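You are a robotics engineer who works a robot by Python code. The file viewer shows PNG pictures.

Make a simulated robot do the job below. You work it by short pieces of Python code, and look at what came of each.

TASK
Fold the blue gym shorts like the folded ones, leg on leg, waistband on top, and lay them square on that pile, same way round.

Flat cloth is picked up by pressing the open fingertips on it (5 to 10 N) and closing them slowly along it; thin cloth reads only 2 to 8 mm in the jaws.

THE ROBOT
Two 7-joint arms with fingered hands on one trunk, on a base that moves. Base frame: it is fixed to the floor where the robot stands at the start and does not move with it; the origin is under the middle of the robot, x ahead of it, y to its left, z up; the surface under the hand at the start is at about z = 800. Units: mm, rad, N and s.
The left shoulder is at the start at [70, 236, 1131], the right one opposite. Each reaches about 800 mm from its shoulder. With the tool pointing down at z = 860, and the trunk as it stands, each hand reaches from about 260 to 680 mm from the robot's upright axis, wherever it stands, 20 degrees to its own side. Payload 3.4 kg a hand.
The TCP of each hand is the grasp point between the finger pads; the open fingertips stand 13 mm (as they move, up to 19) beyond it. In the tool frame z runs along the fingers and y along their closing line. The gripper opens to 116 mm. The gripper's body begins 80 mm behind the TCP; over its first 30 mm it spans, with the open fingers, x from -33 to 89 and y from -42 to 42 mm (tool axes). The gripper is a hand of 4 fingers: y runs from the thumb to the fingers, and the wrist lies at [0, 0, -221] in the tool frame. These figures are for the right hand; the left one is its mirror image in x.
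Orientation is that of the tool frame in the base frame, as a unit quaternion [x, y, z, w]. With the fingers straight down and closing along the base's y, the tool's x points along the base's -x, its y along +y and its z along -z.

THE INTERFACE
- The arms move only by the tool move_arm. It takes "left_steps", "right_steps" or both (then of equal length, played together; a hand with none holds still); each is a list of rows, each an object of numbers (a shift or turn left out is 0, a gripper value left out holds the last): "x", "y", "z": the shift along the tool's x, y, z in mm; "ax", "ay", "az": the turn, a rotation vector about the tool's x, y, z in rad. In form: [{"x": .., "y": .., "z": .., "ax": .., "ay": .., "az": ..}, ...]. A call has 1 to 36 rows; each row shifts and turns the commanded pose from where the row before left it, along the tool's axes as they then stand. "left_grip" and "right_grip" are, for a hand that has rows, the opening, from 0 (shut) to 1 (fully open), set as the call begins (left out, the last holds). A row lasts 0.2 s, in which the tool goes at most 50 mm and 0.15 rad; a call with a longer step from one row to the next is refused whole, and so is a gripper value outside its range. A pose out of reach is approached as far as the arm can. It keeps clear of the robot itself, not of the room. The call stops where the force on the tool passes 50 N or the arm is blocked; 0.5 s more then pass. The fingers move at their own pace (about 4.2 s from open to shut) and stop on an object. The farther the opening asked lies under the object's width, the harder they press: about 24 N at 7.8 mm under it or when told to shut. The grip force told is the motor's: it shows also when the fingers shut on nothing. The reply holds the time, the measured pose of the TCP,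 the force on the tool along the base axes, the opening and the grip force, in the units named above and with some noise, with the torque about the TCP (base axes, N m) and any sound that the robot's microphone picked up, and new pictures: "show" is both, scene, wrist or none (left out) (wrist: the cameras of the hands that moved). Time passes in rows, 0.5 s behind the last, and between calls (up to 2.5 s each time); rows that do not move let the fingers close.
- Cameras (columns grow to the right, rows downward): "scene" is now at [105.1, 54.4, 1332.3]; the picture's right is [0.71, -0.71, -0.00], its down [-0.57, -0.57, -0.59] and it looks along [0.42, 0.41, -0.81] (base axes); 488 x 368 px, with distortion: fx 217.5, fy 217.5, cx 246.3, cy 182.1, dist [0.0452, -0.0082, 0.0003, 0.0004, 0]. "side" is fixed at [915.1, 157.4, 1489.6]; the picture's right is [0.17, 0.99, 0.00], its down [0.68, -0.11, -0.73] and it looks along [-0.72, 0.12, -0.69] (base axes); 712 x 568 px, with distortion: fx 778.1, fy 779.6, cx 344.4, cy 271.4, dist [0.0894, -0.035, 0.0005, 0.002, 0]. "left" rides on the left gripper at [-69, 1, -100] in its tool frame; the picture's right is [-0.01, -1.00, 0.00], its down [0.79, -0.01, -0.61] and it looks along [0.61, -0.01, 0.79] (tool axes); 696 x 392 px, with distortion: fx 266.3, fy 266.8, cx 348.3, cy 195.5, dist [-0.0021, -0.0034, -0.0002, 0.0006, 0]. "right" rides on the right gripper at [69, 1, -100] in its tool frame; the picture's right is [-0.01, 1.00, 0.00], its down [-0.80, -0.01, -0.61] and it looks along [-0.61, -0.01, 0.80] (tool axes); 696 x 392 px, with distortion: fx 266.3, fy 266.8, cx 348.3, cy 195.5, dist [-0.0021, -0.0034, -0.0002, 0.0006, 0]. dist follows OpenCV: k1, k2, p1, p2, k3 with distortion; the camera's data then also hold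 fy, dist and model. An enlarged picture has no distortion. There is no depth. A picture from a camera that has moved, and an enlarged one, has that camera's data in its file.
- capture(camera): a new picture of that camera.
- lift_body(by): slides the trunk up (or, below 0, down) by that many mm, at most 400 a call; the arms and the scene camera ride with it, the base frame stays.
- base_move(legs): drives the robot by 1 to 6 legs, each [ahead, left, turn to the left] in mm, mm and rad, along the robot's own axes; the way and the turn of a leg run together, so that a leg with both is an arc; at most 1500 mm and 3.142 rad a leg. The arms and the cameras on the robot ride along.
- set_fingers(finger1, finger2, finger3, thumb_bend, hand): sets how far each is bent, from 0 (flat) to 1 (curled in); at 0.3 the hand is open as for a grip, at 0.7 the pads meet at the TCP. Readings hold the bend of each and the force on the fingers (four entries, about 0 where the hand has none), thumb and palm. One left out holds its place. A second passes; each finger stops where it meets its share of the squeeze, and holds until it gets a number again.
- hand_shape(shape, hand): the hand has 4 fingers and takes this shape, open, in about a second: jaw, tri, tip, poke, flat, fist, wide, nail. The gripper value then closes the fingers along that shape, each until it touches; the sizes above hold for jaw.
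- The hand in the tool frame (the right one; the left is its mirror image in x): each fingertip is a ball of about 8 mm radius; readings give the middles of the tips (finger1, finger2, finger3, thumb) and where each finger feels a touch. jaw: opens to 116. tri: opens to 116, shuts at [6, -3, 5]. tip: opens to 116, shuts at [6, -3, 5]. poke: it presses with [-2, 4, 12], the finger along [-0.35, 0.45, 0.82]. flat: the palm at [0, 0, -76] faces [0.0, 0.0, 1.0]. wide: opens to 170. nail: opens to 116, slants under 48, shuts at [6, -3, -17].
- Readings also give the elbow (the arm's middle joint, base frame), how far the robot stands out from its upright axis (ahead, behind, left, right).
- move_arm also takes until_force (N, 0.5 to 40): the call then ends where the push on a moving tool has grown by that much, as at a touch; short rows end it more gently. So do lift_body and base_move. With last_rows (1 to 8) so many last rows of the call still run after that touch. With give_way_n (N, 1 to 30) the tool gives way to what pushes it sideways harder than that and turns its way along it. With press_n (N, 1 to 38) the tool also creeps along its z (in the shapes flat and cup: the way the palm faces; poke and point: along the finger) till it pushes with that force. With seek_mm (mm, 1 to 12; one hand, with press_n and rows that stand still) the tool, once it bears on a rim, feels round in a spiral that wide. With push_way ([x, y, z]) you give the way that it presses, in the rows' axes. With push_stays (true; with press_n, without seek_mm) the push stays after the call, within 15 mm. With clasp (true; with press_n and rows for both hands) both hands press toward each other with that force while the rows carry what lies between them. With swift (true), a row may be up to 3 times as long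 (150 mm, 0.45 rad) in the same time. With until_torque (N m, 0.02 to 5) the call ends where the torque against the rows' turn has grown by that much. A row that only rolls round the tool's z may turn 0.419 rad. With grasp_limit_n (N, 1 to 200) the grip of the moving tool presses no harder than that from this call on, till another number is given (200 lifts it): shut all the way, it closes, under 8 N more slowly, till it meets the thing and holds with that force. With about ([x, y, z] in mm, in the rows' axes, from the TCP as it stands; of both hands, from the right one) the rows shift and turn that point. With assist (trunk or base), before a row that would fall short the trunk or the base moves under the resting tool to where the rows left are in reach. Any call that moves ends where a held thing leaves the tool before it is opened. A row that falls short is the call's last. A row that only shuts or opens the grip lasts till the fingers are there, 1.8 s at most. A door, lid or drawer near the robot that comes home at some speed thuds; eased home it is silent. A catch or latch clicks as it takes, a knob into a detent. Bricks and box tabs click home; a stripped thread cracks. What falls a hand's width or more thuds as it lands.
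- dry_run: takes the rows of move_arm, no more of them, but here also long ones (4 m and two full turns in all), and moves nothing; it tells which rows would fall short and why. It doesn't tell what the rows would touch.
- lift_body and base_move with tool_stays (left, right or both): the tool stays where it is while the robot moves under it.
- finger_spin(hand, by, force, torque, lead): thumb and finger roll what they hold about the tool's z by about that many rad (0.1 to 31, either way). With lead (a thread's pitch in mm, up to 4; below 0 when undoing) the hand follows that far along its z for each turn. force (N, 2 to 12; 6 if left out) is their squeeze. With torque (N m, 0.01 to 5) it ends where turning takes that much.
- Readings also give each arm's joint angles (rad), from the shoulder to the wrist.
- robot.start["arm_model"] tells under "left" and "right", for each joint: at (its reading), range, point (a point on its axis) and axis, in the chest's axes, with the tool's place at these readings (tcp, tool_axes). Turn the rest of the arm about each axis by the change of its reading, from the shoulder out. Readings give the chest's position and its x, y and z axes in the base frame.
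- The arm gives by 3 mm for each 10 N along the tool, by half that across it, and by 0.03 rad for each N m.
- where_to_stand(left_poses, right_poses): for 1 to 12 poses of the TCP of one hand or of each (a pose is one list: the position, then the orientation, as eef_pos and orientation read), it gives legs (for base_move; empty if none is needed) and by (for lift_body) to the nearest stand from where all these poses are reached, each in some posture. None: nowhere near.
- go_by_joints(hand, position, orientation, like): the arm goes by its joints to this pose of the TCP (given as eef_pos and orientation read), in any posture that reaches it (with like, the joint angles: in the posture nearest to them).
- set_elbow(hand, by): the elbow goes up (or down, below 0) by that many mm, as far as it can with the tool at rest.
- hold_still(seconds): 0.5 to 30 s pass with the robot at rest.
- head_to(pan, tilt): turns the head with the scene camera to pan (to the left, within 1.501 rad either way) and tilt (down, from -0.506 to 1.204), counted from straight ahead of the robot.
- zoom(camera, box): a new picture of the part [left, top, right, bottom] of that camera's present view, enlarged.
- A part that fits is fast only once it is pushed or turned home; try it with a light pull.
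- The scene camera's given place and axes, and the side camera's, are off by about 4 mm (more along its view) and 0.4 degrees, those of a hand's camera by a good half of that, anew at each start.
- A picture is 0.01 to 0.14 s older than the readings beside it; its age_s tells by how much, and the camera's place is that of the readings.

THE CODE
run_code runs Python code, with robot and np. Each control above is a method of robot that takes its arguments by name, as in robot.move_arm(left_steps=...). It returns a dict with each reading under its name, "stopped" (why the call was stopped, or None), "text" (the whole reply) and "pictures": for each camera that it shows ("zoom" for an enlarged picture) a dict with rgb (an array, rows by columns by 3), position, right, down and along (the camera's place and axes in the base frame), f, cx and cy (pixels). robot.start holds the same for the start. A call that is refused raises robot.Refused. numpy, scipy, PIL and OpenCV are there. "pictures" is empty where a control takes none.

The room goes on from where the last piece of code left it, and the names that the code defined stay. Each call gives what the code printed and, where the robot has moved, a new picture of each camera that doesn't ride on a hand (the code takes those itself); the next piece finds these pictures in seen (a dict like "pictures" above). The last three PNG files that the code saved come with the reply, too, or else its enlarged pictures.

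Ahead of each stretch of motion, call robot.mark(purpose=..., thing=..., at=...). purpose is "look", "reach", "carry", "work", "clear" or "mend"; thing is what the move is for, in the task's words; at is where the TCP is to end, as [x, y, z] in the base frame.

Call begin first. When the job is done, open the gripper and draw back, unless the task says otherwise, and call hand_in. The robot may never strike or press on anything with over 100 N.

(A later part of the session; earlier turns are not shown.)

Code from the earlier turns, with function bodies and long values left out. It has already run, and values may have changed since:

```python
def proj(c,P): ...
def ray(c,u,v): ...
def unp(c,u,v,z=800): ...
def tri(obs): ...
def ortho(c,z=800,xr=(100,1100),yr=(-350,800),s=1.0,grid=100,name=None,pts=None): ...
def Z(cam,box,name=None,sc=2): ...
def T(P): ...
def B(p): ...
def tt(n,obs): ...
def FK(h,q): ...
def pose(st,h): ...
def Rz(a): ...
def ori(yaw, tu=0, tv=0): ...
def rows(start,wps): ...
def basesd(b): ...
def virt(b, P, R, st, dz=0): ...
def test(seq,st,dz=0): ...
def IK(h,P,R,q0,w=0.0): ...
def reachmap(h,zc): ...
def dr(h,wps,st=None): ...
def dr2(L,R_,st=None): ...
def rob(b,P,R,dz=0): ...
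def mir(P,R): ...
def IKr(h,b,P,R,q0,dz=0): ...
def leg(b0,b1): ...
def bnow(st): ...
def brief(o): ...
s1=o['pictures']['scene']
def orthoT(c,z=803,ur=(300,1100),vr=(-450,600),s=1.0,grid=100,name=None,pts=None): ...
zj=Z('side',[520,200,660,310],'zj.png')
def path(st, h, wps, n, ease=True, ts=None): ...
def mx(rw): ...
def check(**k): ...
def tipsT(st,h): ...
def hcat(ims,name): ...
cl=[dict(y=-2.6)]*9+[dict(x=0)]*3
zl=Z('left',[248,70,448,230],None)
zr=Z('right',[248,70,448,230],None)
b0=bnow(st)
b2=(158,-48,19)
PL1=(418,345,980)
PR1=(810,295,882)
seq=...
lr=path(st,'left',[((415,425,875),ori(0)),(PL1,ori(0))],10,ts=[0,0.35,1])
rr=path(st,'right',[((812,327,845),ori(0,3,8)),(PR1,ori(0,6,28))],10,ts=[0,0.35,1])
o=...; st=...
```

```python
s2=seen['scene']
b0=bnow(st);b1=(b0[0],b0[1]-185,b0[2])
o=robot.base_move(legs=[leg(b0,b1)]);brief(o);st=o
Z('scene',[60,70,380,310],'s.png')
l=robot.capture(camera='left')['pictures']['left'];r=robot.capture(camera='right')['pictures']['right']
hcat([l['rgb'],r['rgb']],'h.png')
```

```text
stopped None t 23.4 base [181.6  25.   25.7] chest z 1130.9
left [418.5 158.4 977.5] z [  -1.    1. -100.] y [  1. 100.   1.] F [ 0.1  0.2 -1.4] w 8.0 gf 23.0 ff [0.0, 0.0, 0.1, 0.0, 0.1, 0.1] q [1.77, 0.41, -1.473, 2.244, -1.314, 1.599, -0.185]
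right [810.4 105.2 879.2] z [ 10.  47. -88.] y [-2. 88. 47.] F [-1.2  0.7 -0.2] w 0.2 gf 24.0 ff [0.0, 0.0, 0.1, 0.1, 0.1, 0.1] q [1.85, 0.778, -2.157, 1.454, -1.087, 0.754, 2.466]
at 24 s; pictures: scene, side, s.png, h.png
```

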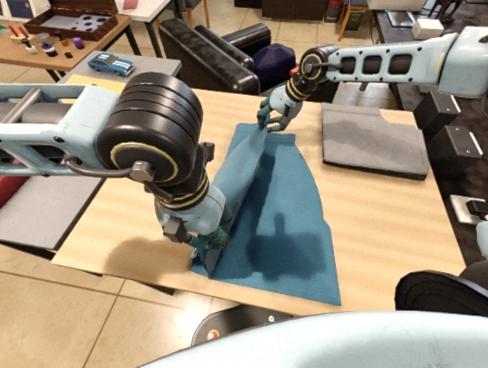

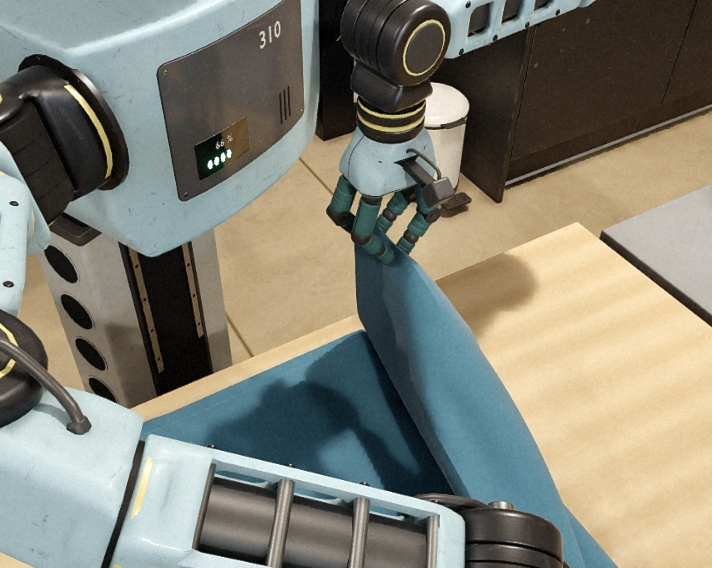

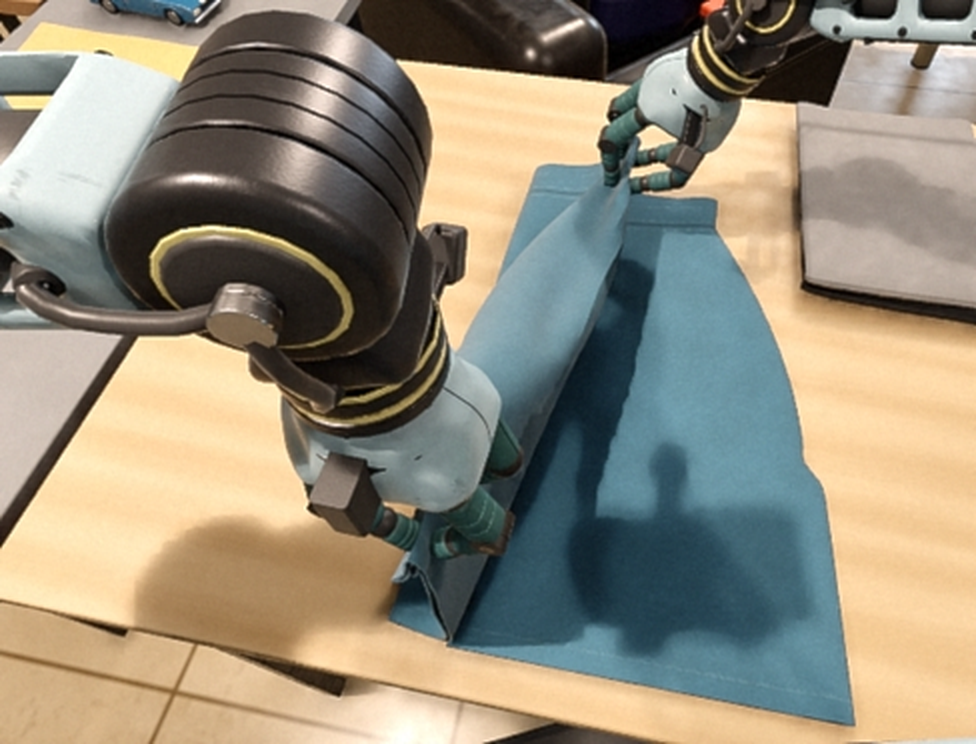

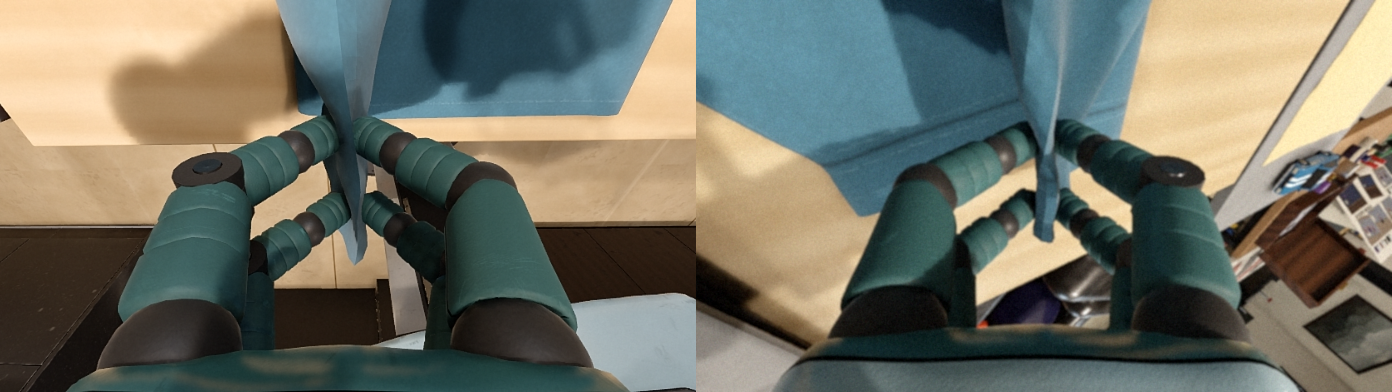

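```python
s3=seen['scene'];zp3=Z('scene',[310,90,440,190],'zp.png')
b0=bnow(st);b2=(162,-48,19)
o=robot.base_move(legs=[leg(b0,b2)],tool_stays='right');brief(o);st=o
s4=o['pictures']['scene']
Z('scene',[40,70,360,310],'s.png')
l=robot.capture(camera='left')['pictures']['left'];r=robot.capture(camera='right')['pictures']['right']
hcat([orthoT(s4,z=805,ur=(330,900),vr=(-200,300),grid=50),orthoT(l,z=805,ur=(330,900),vr=(-200,300),grid=50),orthoT(r,z=805,ur=(330,900),vr=(-200,300),grid=50)],'h.png')
```

```text
stopped None t 26.6 base [165.1 -49.7  19. ] chest z 1130.9
left [414.3  58.1 977.2] z [  -1.    0. -100.] y [13. 99.  0.] F [ 2.2  1.2 -2.2] w 8.0 gf 24.0 ff [0.1, 0.0, 0.1, 0.1, 0.0, 0.0] q [1.77, 0.41, -1.473, 2.244, -1.314, 1.599, -0.183]
right [811.  106.4 879.4] z [ 11.  47. -88.] y [-2. 88. 47.] F [-2.8  0.1  0.6] w 0.2 gf 23.8 ff [0.0, 0.0, 0.0, 0.1, 0.0, 0.0] q [1.662, 0.279, -1.998, 0.901, -0.97, 0.88, 2.342]
at 27 s; pictures: scene, side, zp.png, s.png, h.png
```

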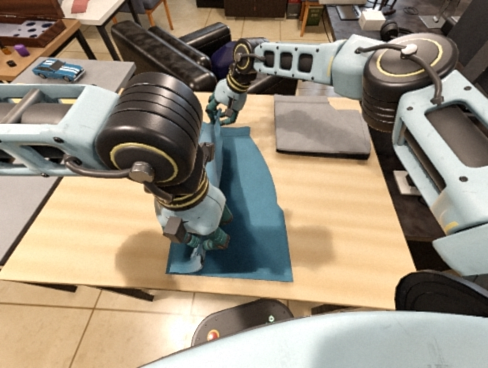

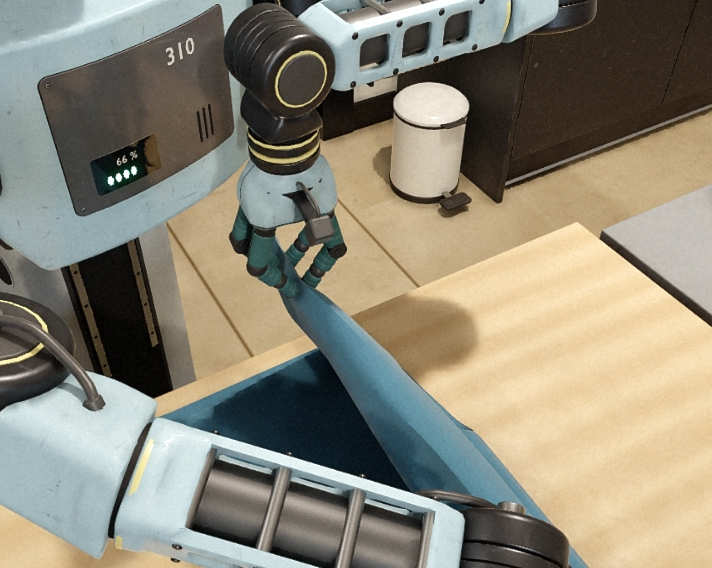

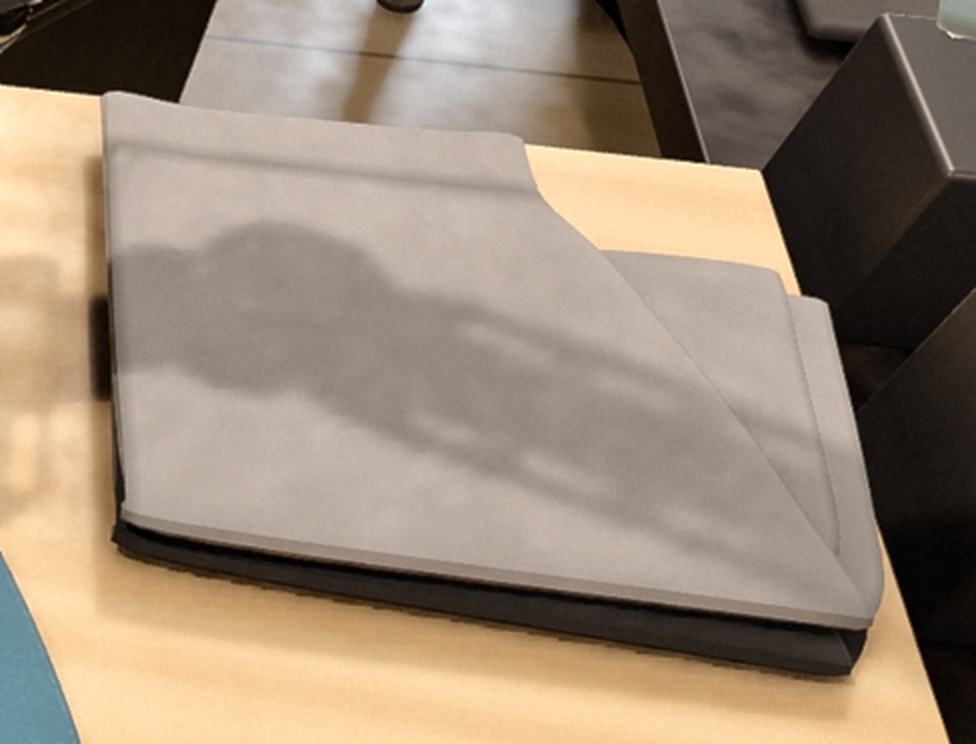

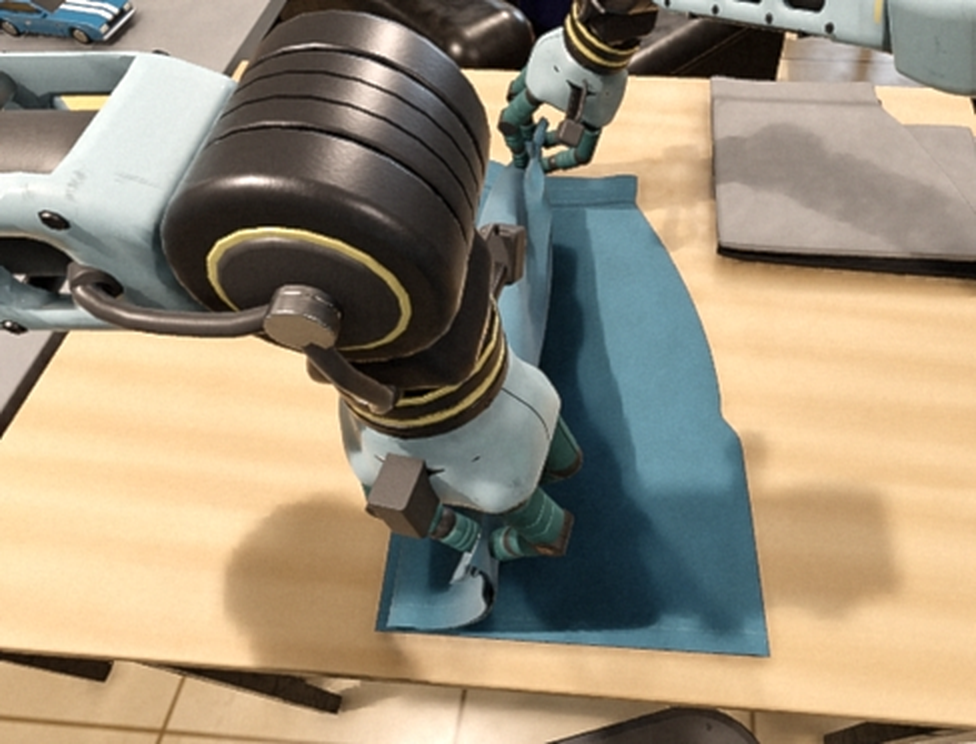

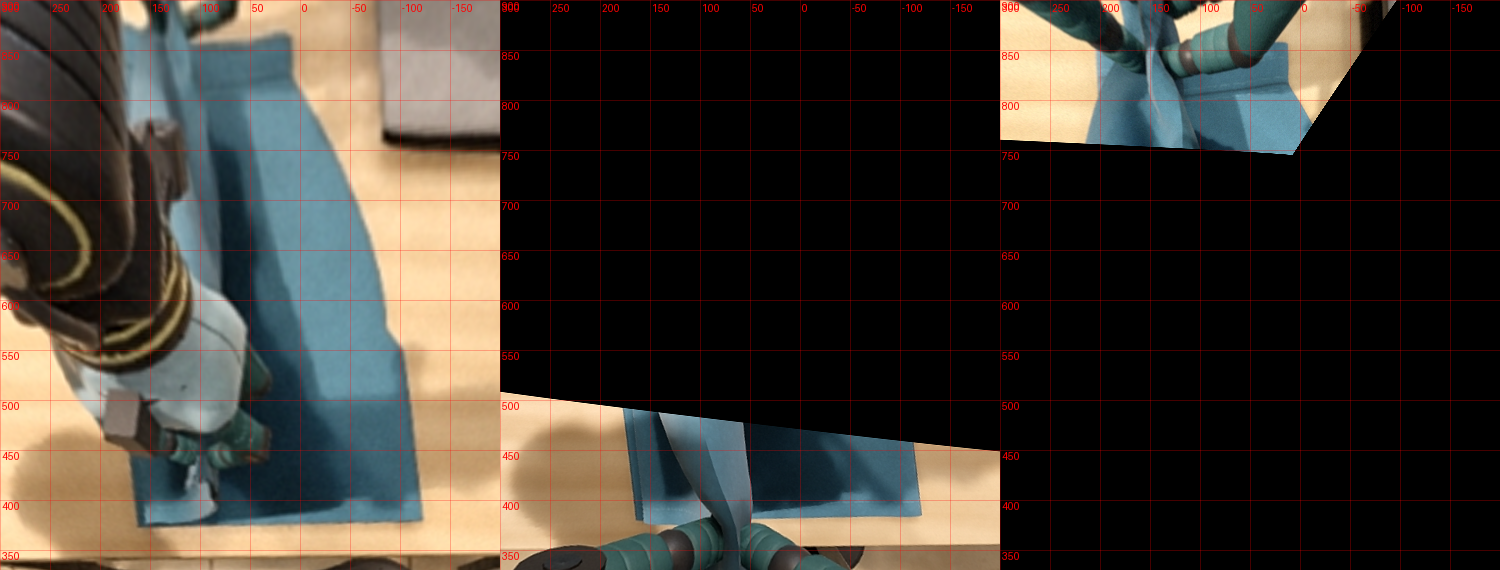

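```python
lr=path(st,'left',[((415,0,915),ori(-2,0,6)),((415,-46,834),ori(0,0,15))],11,ts=[0,0.5,1])
rr=path(st,'right',[((812,88,862),ori(0,5,32)),((813,73,837),ori(0,5,35))],11,ts=[0,0.5,1])
if check(left_steps=lr,right_steps=rr):
    o=robot.move_arm(left_steps=lr,right_steps=rr,show='wrist');brief(o);st=o
    hcat([o['pictures']['left']['rgb'],o['pictures']['right']['rgb']],'h.png')
    Z('scene',[130,100,370,300],'s.png')
```

```text
{'left_steps': (np.float64(20.0), np.float64(0.036)), 'right_steps': (np.float64(6.2), np.float64(0.017))} every row is in reach
stopped None t 29.2 base [165.1 -49.7  19. ] chest z 1130.9
left [415.7 -46.8 834.4] z [  0.  26. -97.] y [-0. 97. 26.] F [2.7 1.7 0.3] w 8.0 gf 23.4 ff [0.0, 0.0, 0.0, 0.0, 0.0, 0.0] q [1.628, -0.26, -1.847, 1.796, -1.548, 1.538, 0.145]
right [812.4  71.3 837.2] z [  8.  57. -82.] y [-3. 82. 57.] F [-3.6 -0.2  0.2] w 0.4 gf 23.8 ff [0.0, 0.0, 0.0, 0.1, 0.1, 0.1] q [1.536, 0.442, -1.927, 0.99, -0.922, 0.764, 2.164]
at 30 s; pictures: scene, side, h.png, s.png
```

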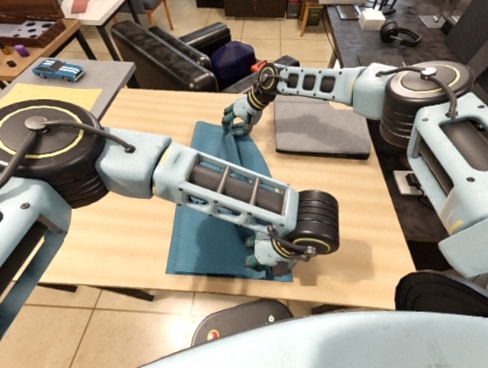

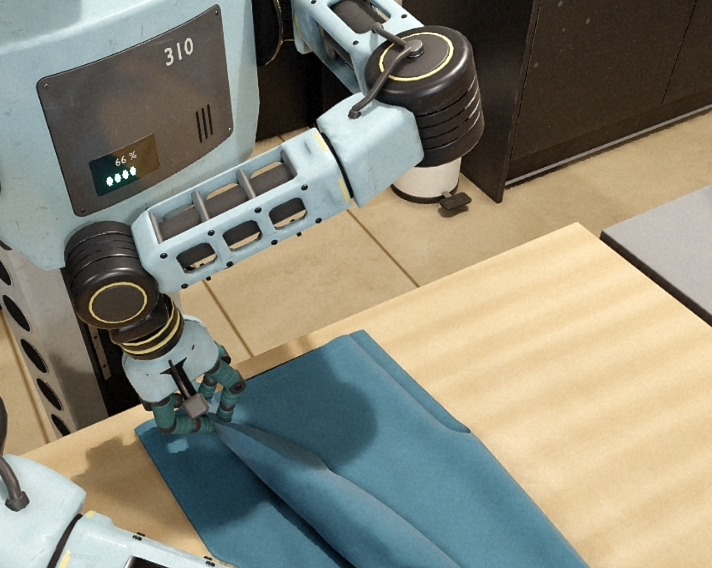

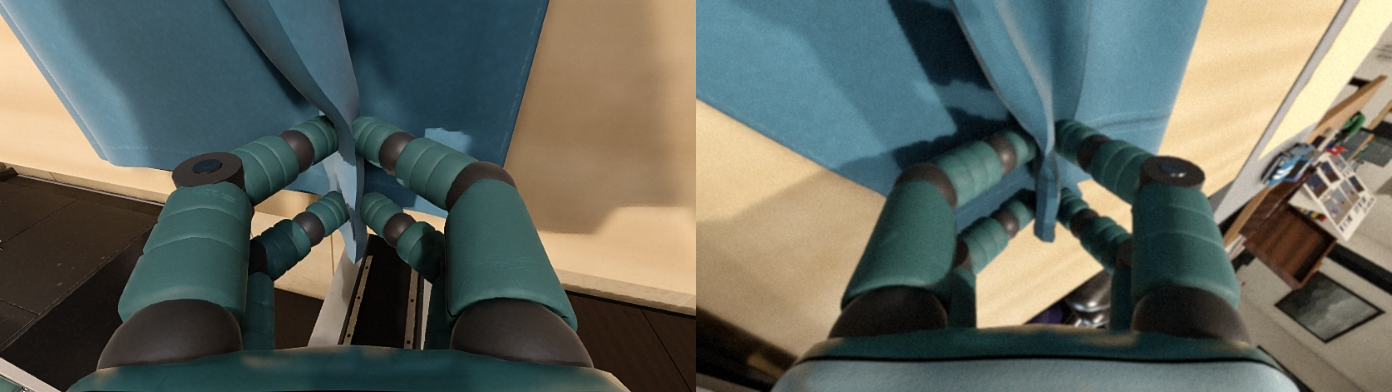

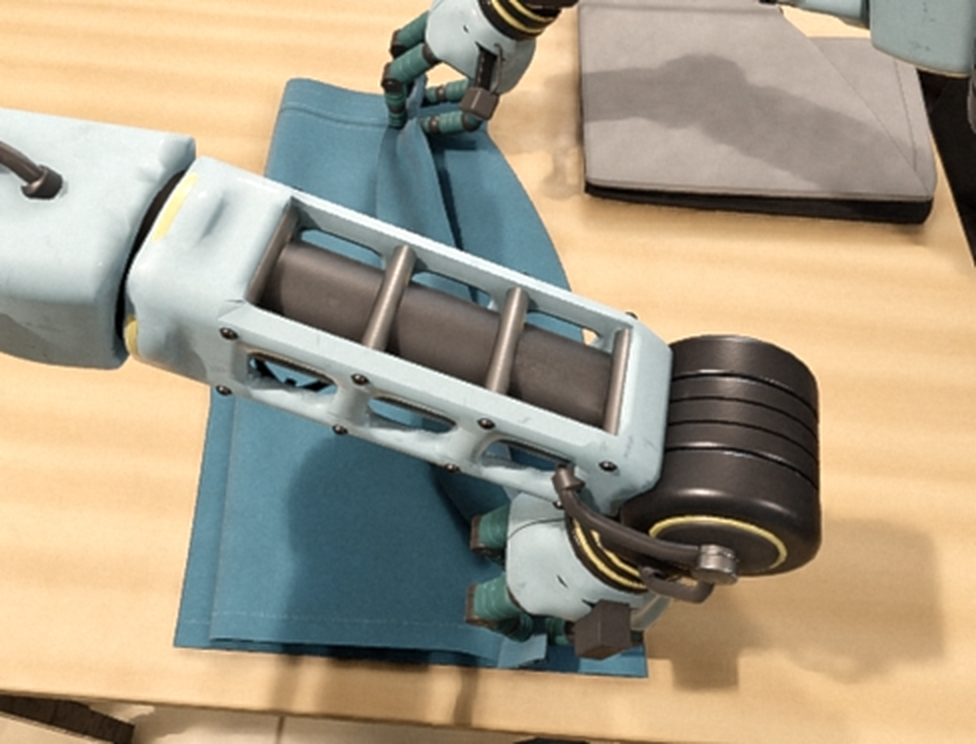

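```python
sd=seen['side'];s=seen['scene']
a=orthoT(sd,z=808,ur=(340,900),vr=(-170,260),s=1.6,grid=50,pts=tipsT(st,'left'))
b=orthoT(s,z=808,ur=(340,900),vr=(-170,260),s=1.6,grid=50,pts=tipsT(st,'right'))
hcat([a,b],'o1.png')
Z('side',[110,300,500,568],'z1.png')
Z('scene',[185,100,285,175],'z2.png')
```

```text
at 30 s; pictures: o1.png, z1.png, z2.png
```

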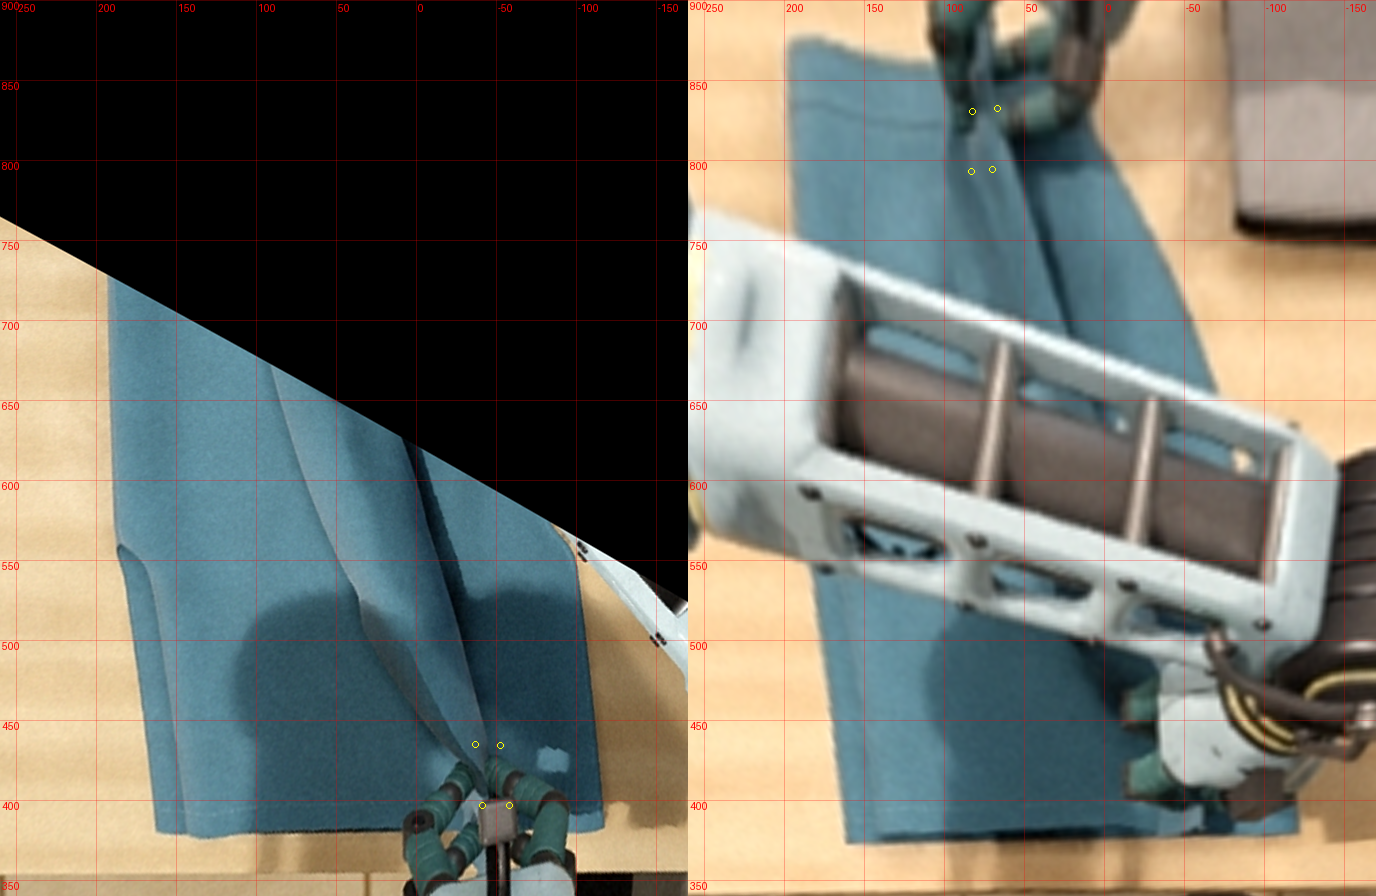

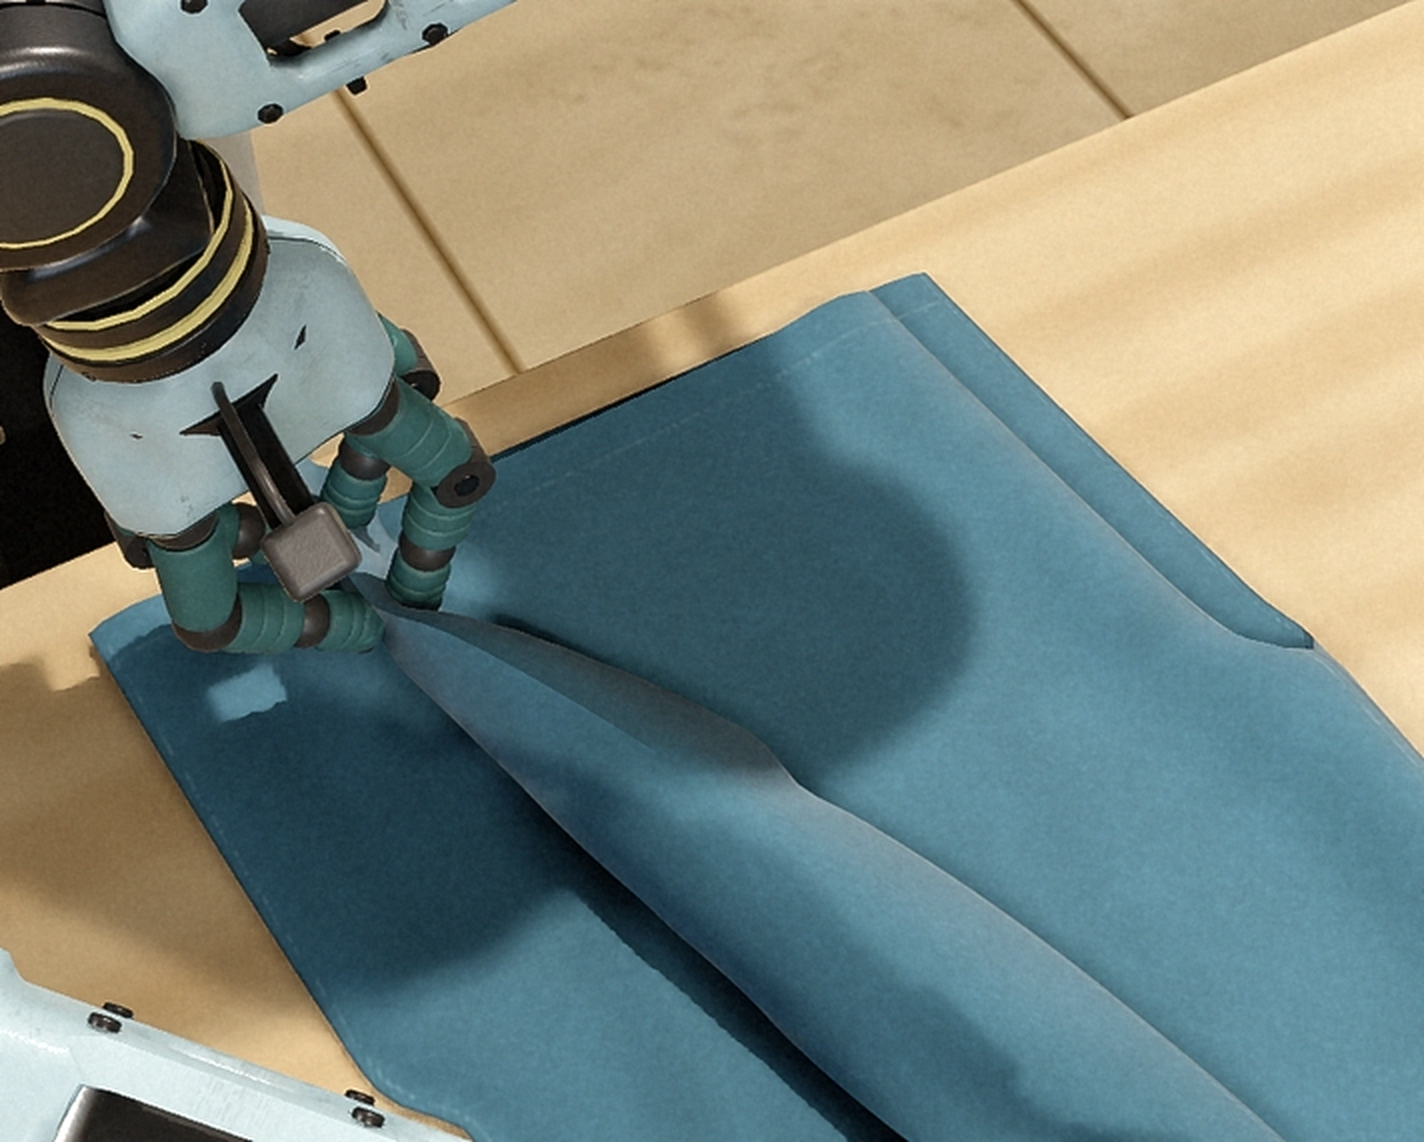

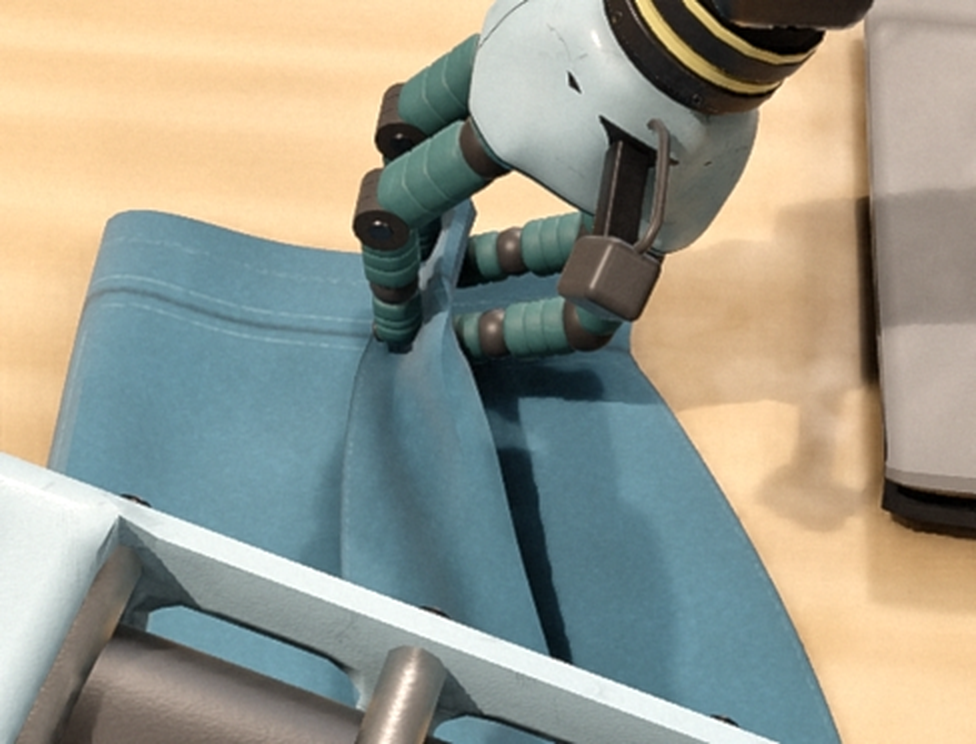

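```python
lr=path(st,'left',[((415,-66,834),ori(0,0,4))],8,ease=False)
rr=path(st,'right',[((813,57,840),ori(0,5,32))],8,ease=False)
if check(left_steps=lr,right_steps=rr):
    robot.mark(purpose='clear',thing='blue gym shorts, let go of the side edge',at=[float(x) for x in B([415,-66,834])])
    o=robot.move_arm(left_steps=lr,right_steps=rr,left_grip=0.42,right_grip=0.33,show='wrist');brief(o);st=o
    hcat([o['pictures']['left']['rgb'],o['pictures']['right']['rgb']],'h.png')
    Z('side',[110,300,500,568],'z1.png')
    Z('scene',[185,100,285,175],'z2.png')
```

```text
{'left_steps': (np.float64(2.4), np.float64(0.024)), 'right_steps': (np.float64(1.8), np.float64(0.006))} every row is in reach
stopped None t 32.1 base [165.1 -49.7  19. ] chest z 1130.9
left [414.2 -66.  833.9] z [  -0.    7. -100.] y [ -0. 100.   7.] F [-0.1  0.7 -0.4] w 49.2 gf 0.1 ff [0.1, 0.0, 0.1, 0.0, 0.0, 0.1] q [1.593, -0.164, -1.815, 1.88, -1.614, 1.398, 0.145]
right [813.3  57.9 839.7] z [  9.  53. -84.] y [-2. 85. 53.] F [-0.6  0.9  0.2] w 38.4 gf 0.1 ff [0.0, 0.1, 0.0, 0.0, 0.0, 0.1] q [1.573, 0.459, -1.962, 1.019, -0.949, 0.785, 2.208]
at 32 s; pictures: scene, side, h.png, z1.png, z2.png
```

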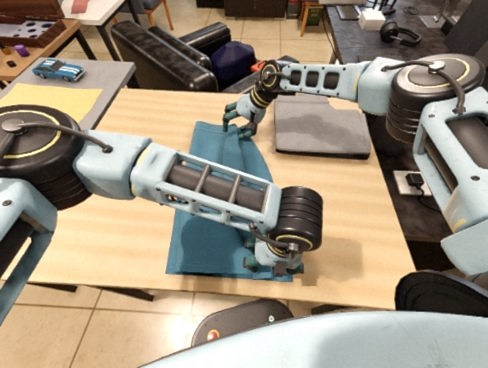

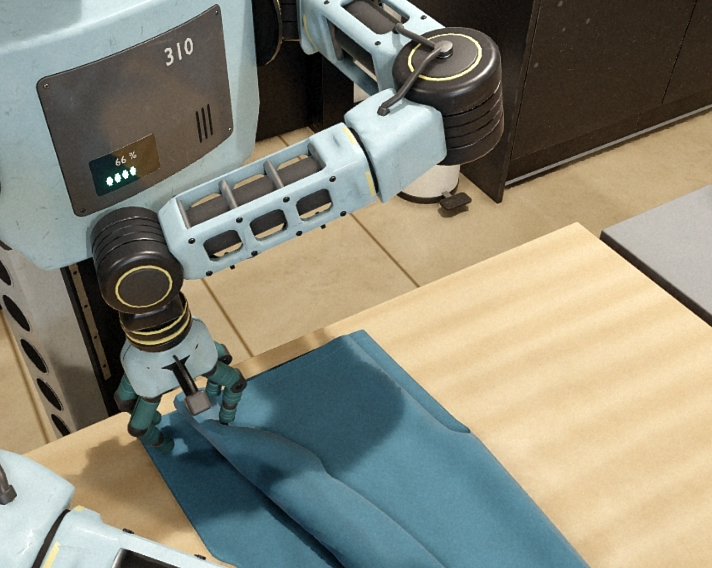

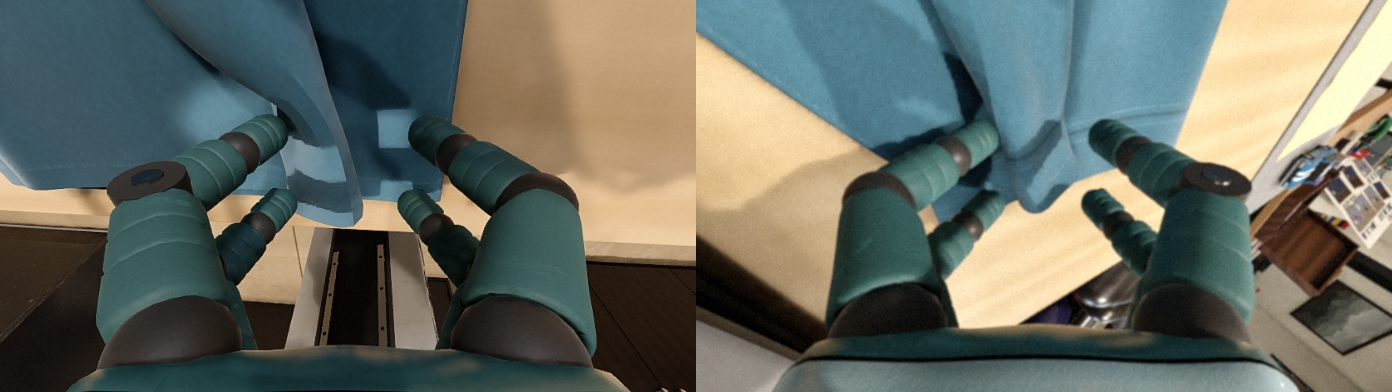

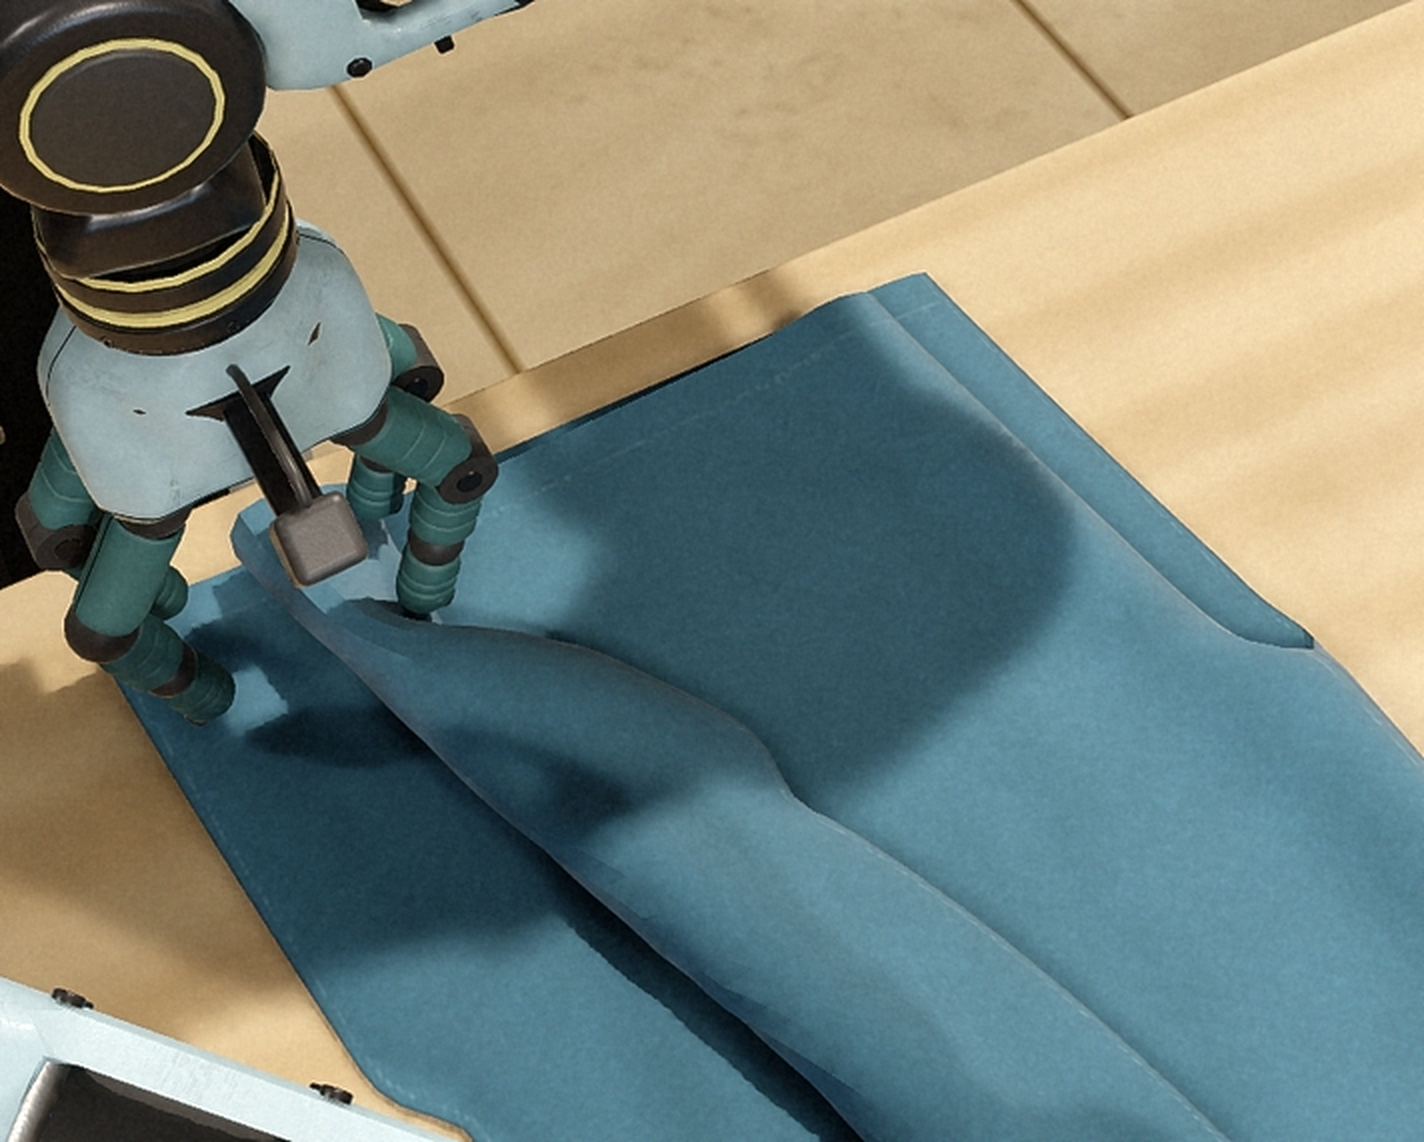

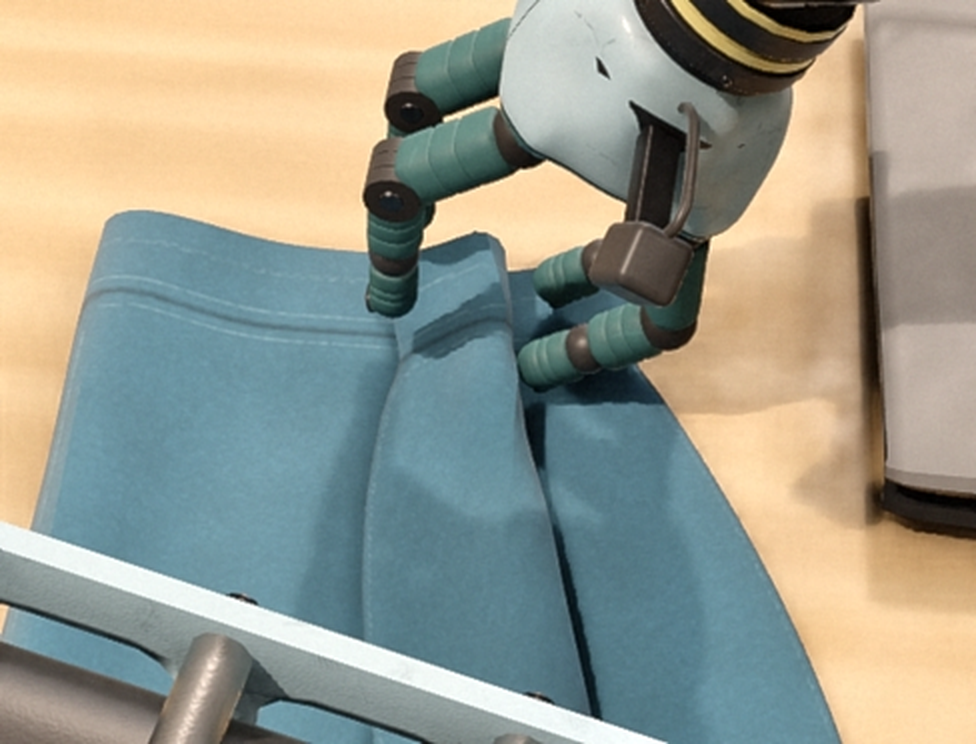

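```python
lr=path(st,'left',[((415,-62,885),ori(3,0,0)),((440,80,950),ori(45)),((470,235,950),ori(90))],17,ts=[0,0.2,0.6,1])
rr=path(st,'right',[((808,52,885),ori(0,4,24)),((700,50,895),ori(0,0,0)),((622,51,868),ori(0,0,-15)),((620,51,838),ori(0,0,-15))],17,ts=[0,0.2,0.55,0.85,1])
if check(left_steps=lr,right_steps=rr):
    robot.mark(purpose='mend',thing='blue gym shorts, turned-back side edge',at=[float(x) for x in B([620,51,838])])
    o=robot.move_arm(left_steps=lr,right_steps=rr,left_grip=0.69,right_grip=0.69,show='wrist');brief(o);st=o
    print(tipsT(st,'right'))
    hcat([o['pictures']['left']['rgb'],o['pictures']['right']['rgb']],'h.png')
    Z('scene',[130,100,370,300],'s.png')
```

```text
{'left_steps': (np.float64(35.5), np.float64(0.139)), 'right_steps': (np.float64(28.8), np.float64(0.089))} every row is in reach
stopped None t 36.8 base [165.1 -49.7  19. ] chest z 1130.9
left [470.4 235.1 949.7] z [  -0.   -1. -100.] y [-100.    0.    0.] F [-0.2  0.4 -1.1] w 79.9 gf 0.0 ff [0.0, 0.0, 0.0, 0.0, 0.0, 0.0] q [1.778, 0.962, -1.651, 2.171, -1.421, 1.571, 0.873]
right [620.2  50.2 838.4] z [  0. -26. -97.] y [ -0.  97. -26.] F [ 0.3 -0.3 -0.2] w 81.1 gf 0.0 ff [0.0, 0.0, 0.0, 0.0, 0.1, 0.0] q [1.888, 0.042, -2.248, 1.389, -1.11, 1.283, 3.011]
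[[600.8  95.2 821.5]
 [639.6  95.2 820.4]
 [639.2   2.8 846.1]
 [602.2   2.8 846.1]]
at 37 s; pictures: scene, side, h.png, s.png
```

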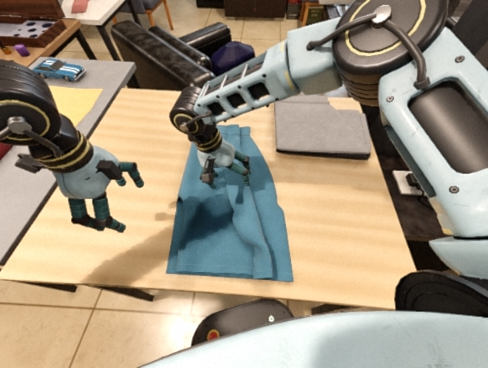

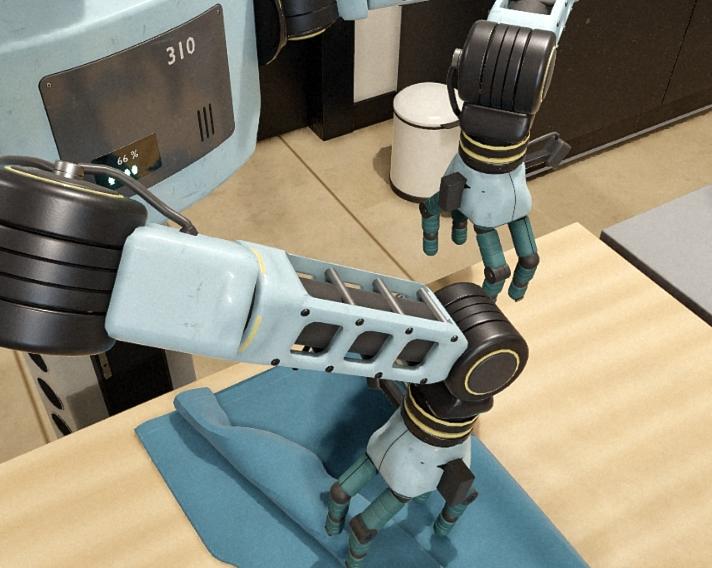

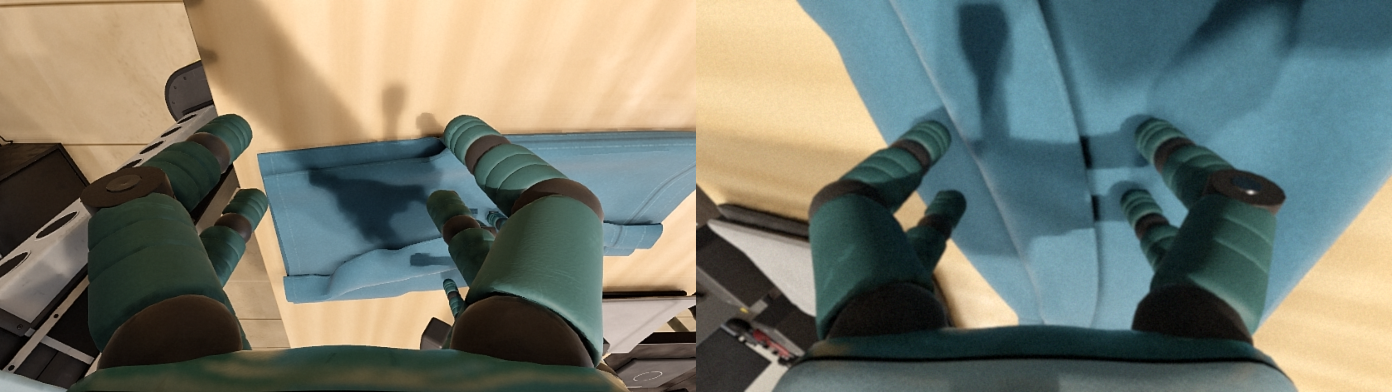

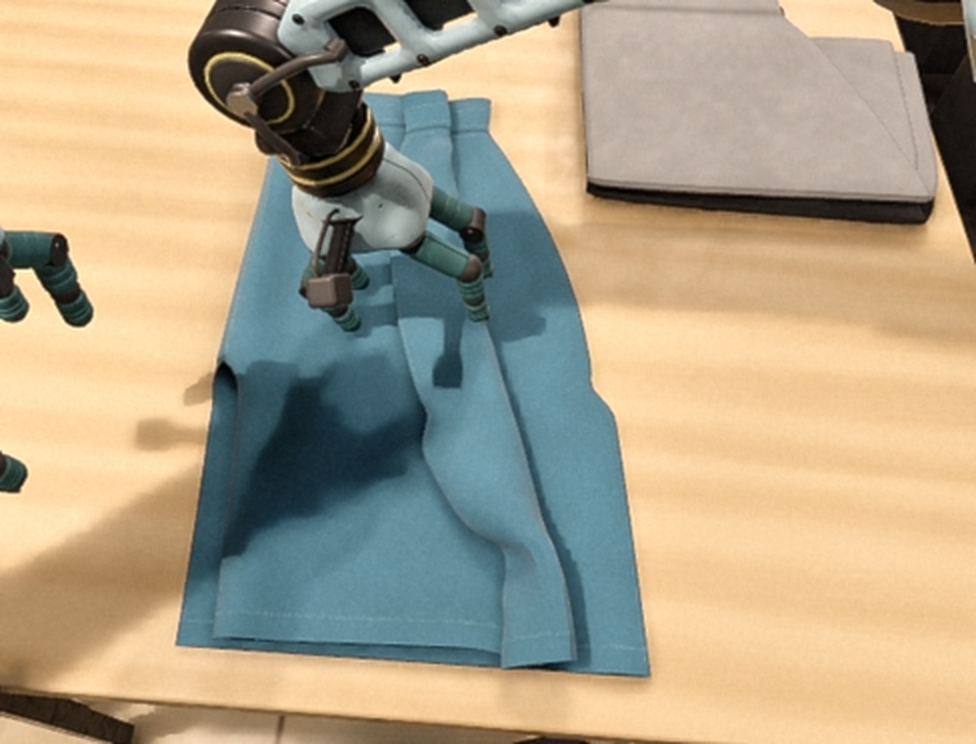

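```python
rr=path(st,'right',[((616,30,835.5),ori(8,0,-15)),((628,-25,835.5),ori(13,0,-15))],9,ts=[0,0.3,1])
if check(right_steps=rr):
    o=robot.move_arm(right_steps=rr,show='wrist');brief(o);st=o
    print(tipsT(st,'right'))
    hcat([o['pictures']['right']['rgb']],'h.png')
    Z('scene',[130,100,370,300],'s.png')
```

```text
{'right_steps': (np.float64(10.8), np.float64(0.056))} every row is in reach
stopped None t 39.2 base [165.1 -49.7  19. ] chest z 1131.0
left [471.1 235.  949.5] z [  -0.   -1. -100.] y [-100.    0.    0.] F [-0.2  0.1 -0.9] w 79.9 gf 0.1 ff [0.0, 0.0, 0.0, 0.1, 0.0, 0.1] q [1.777, 0.96, -1.651, 2.169, -1.421, 1.571, 0.871]
right [627.9 -25.5 835.4] z [ -0. -26. -97.] y [-23.  94. -25.] F [-0.4 -0.1 -0.6] w 81.2 gf 0.0 ff [0.0, 0.1, 0.1, 0.1, 0.0, 0.1] q [1.976, 0.26, -2.328, 1.651, -1.187, 1.204, 2.789]
[[598.1  14.1 820. ]
 [635.9  22.6 816.5]
 [657.2 -67.5 841.6]
 [621.1 -75.6 843.8]]
at 39 s; pictures: scene, side, h.png, s.png
```

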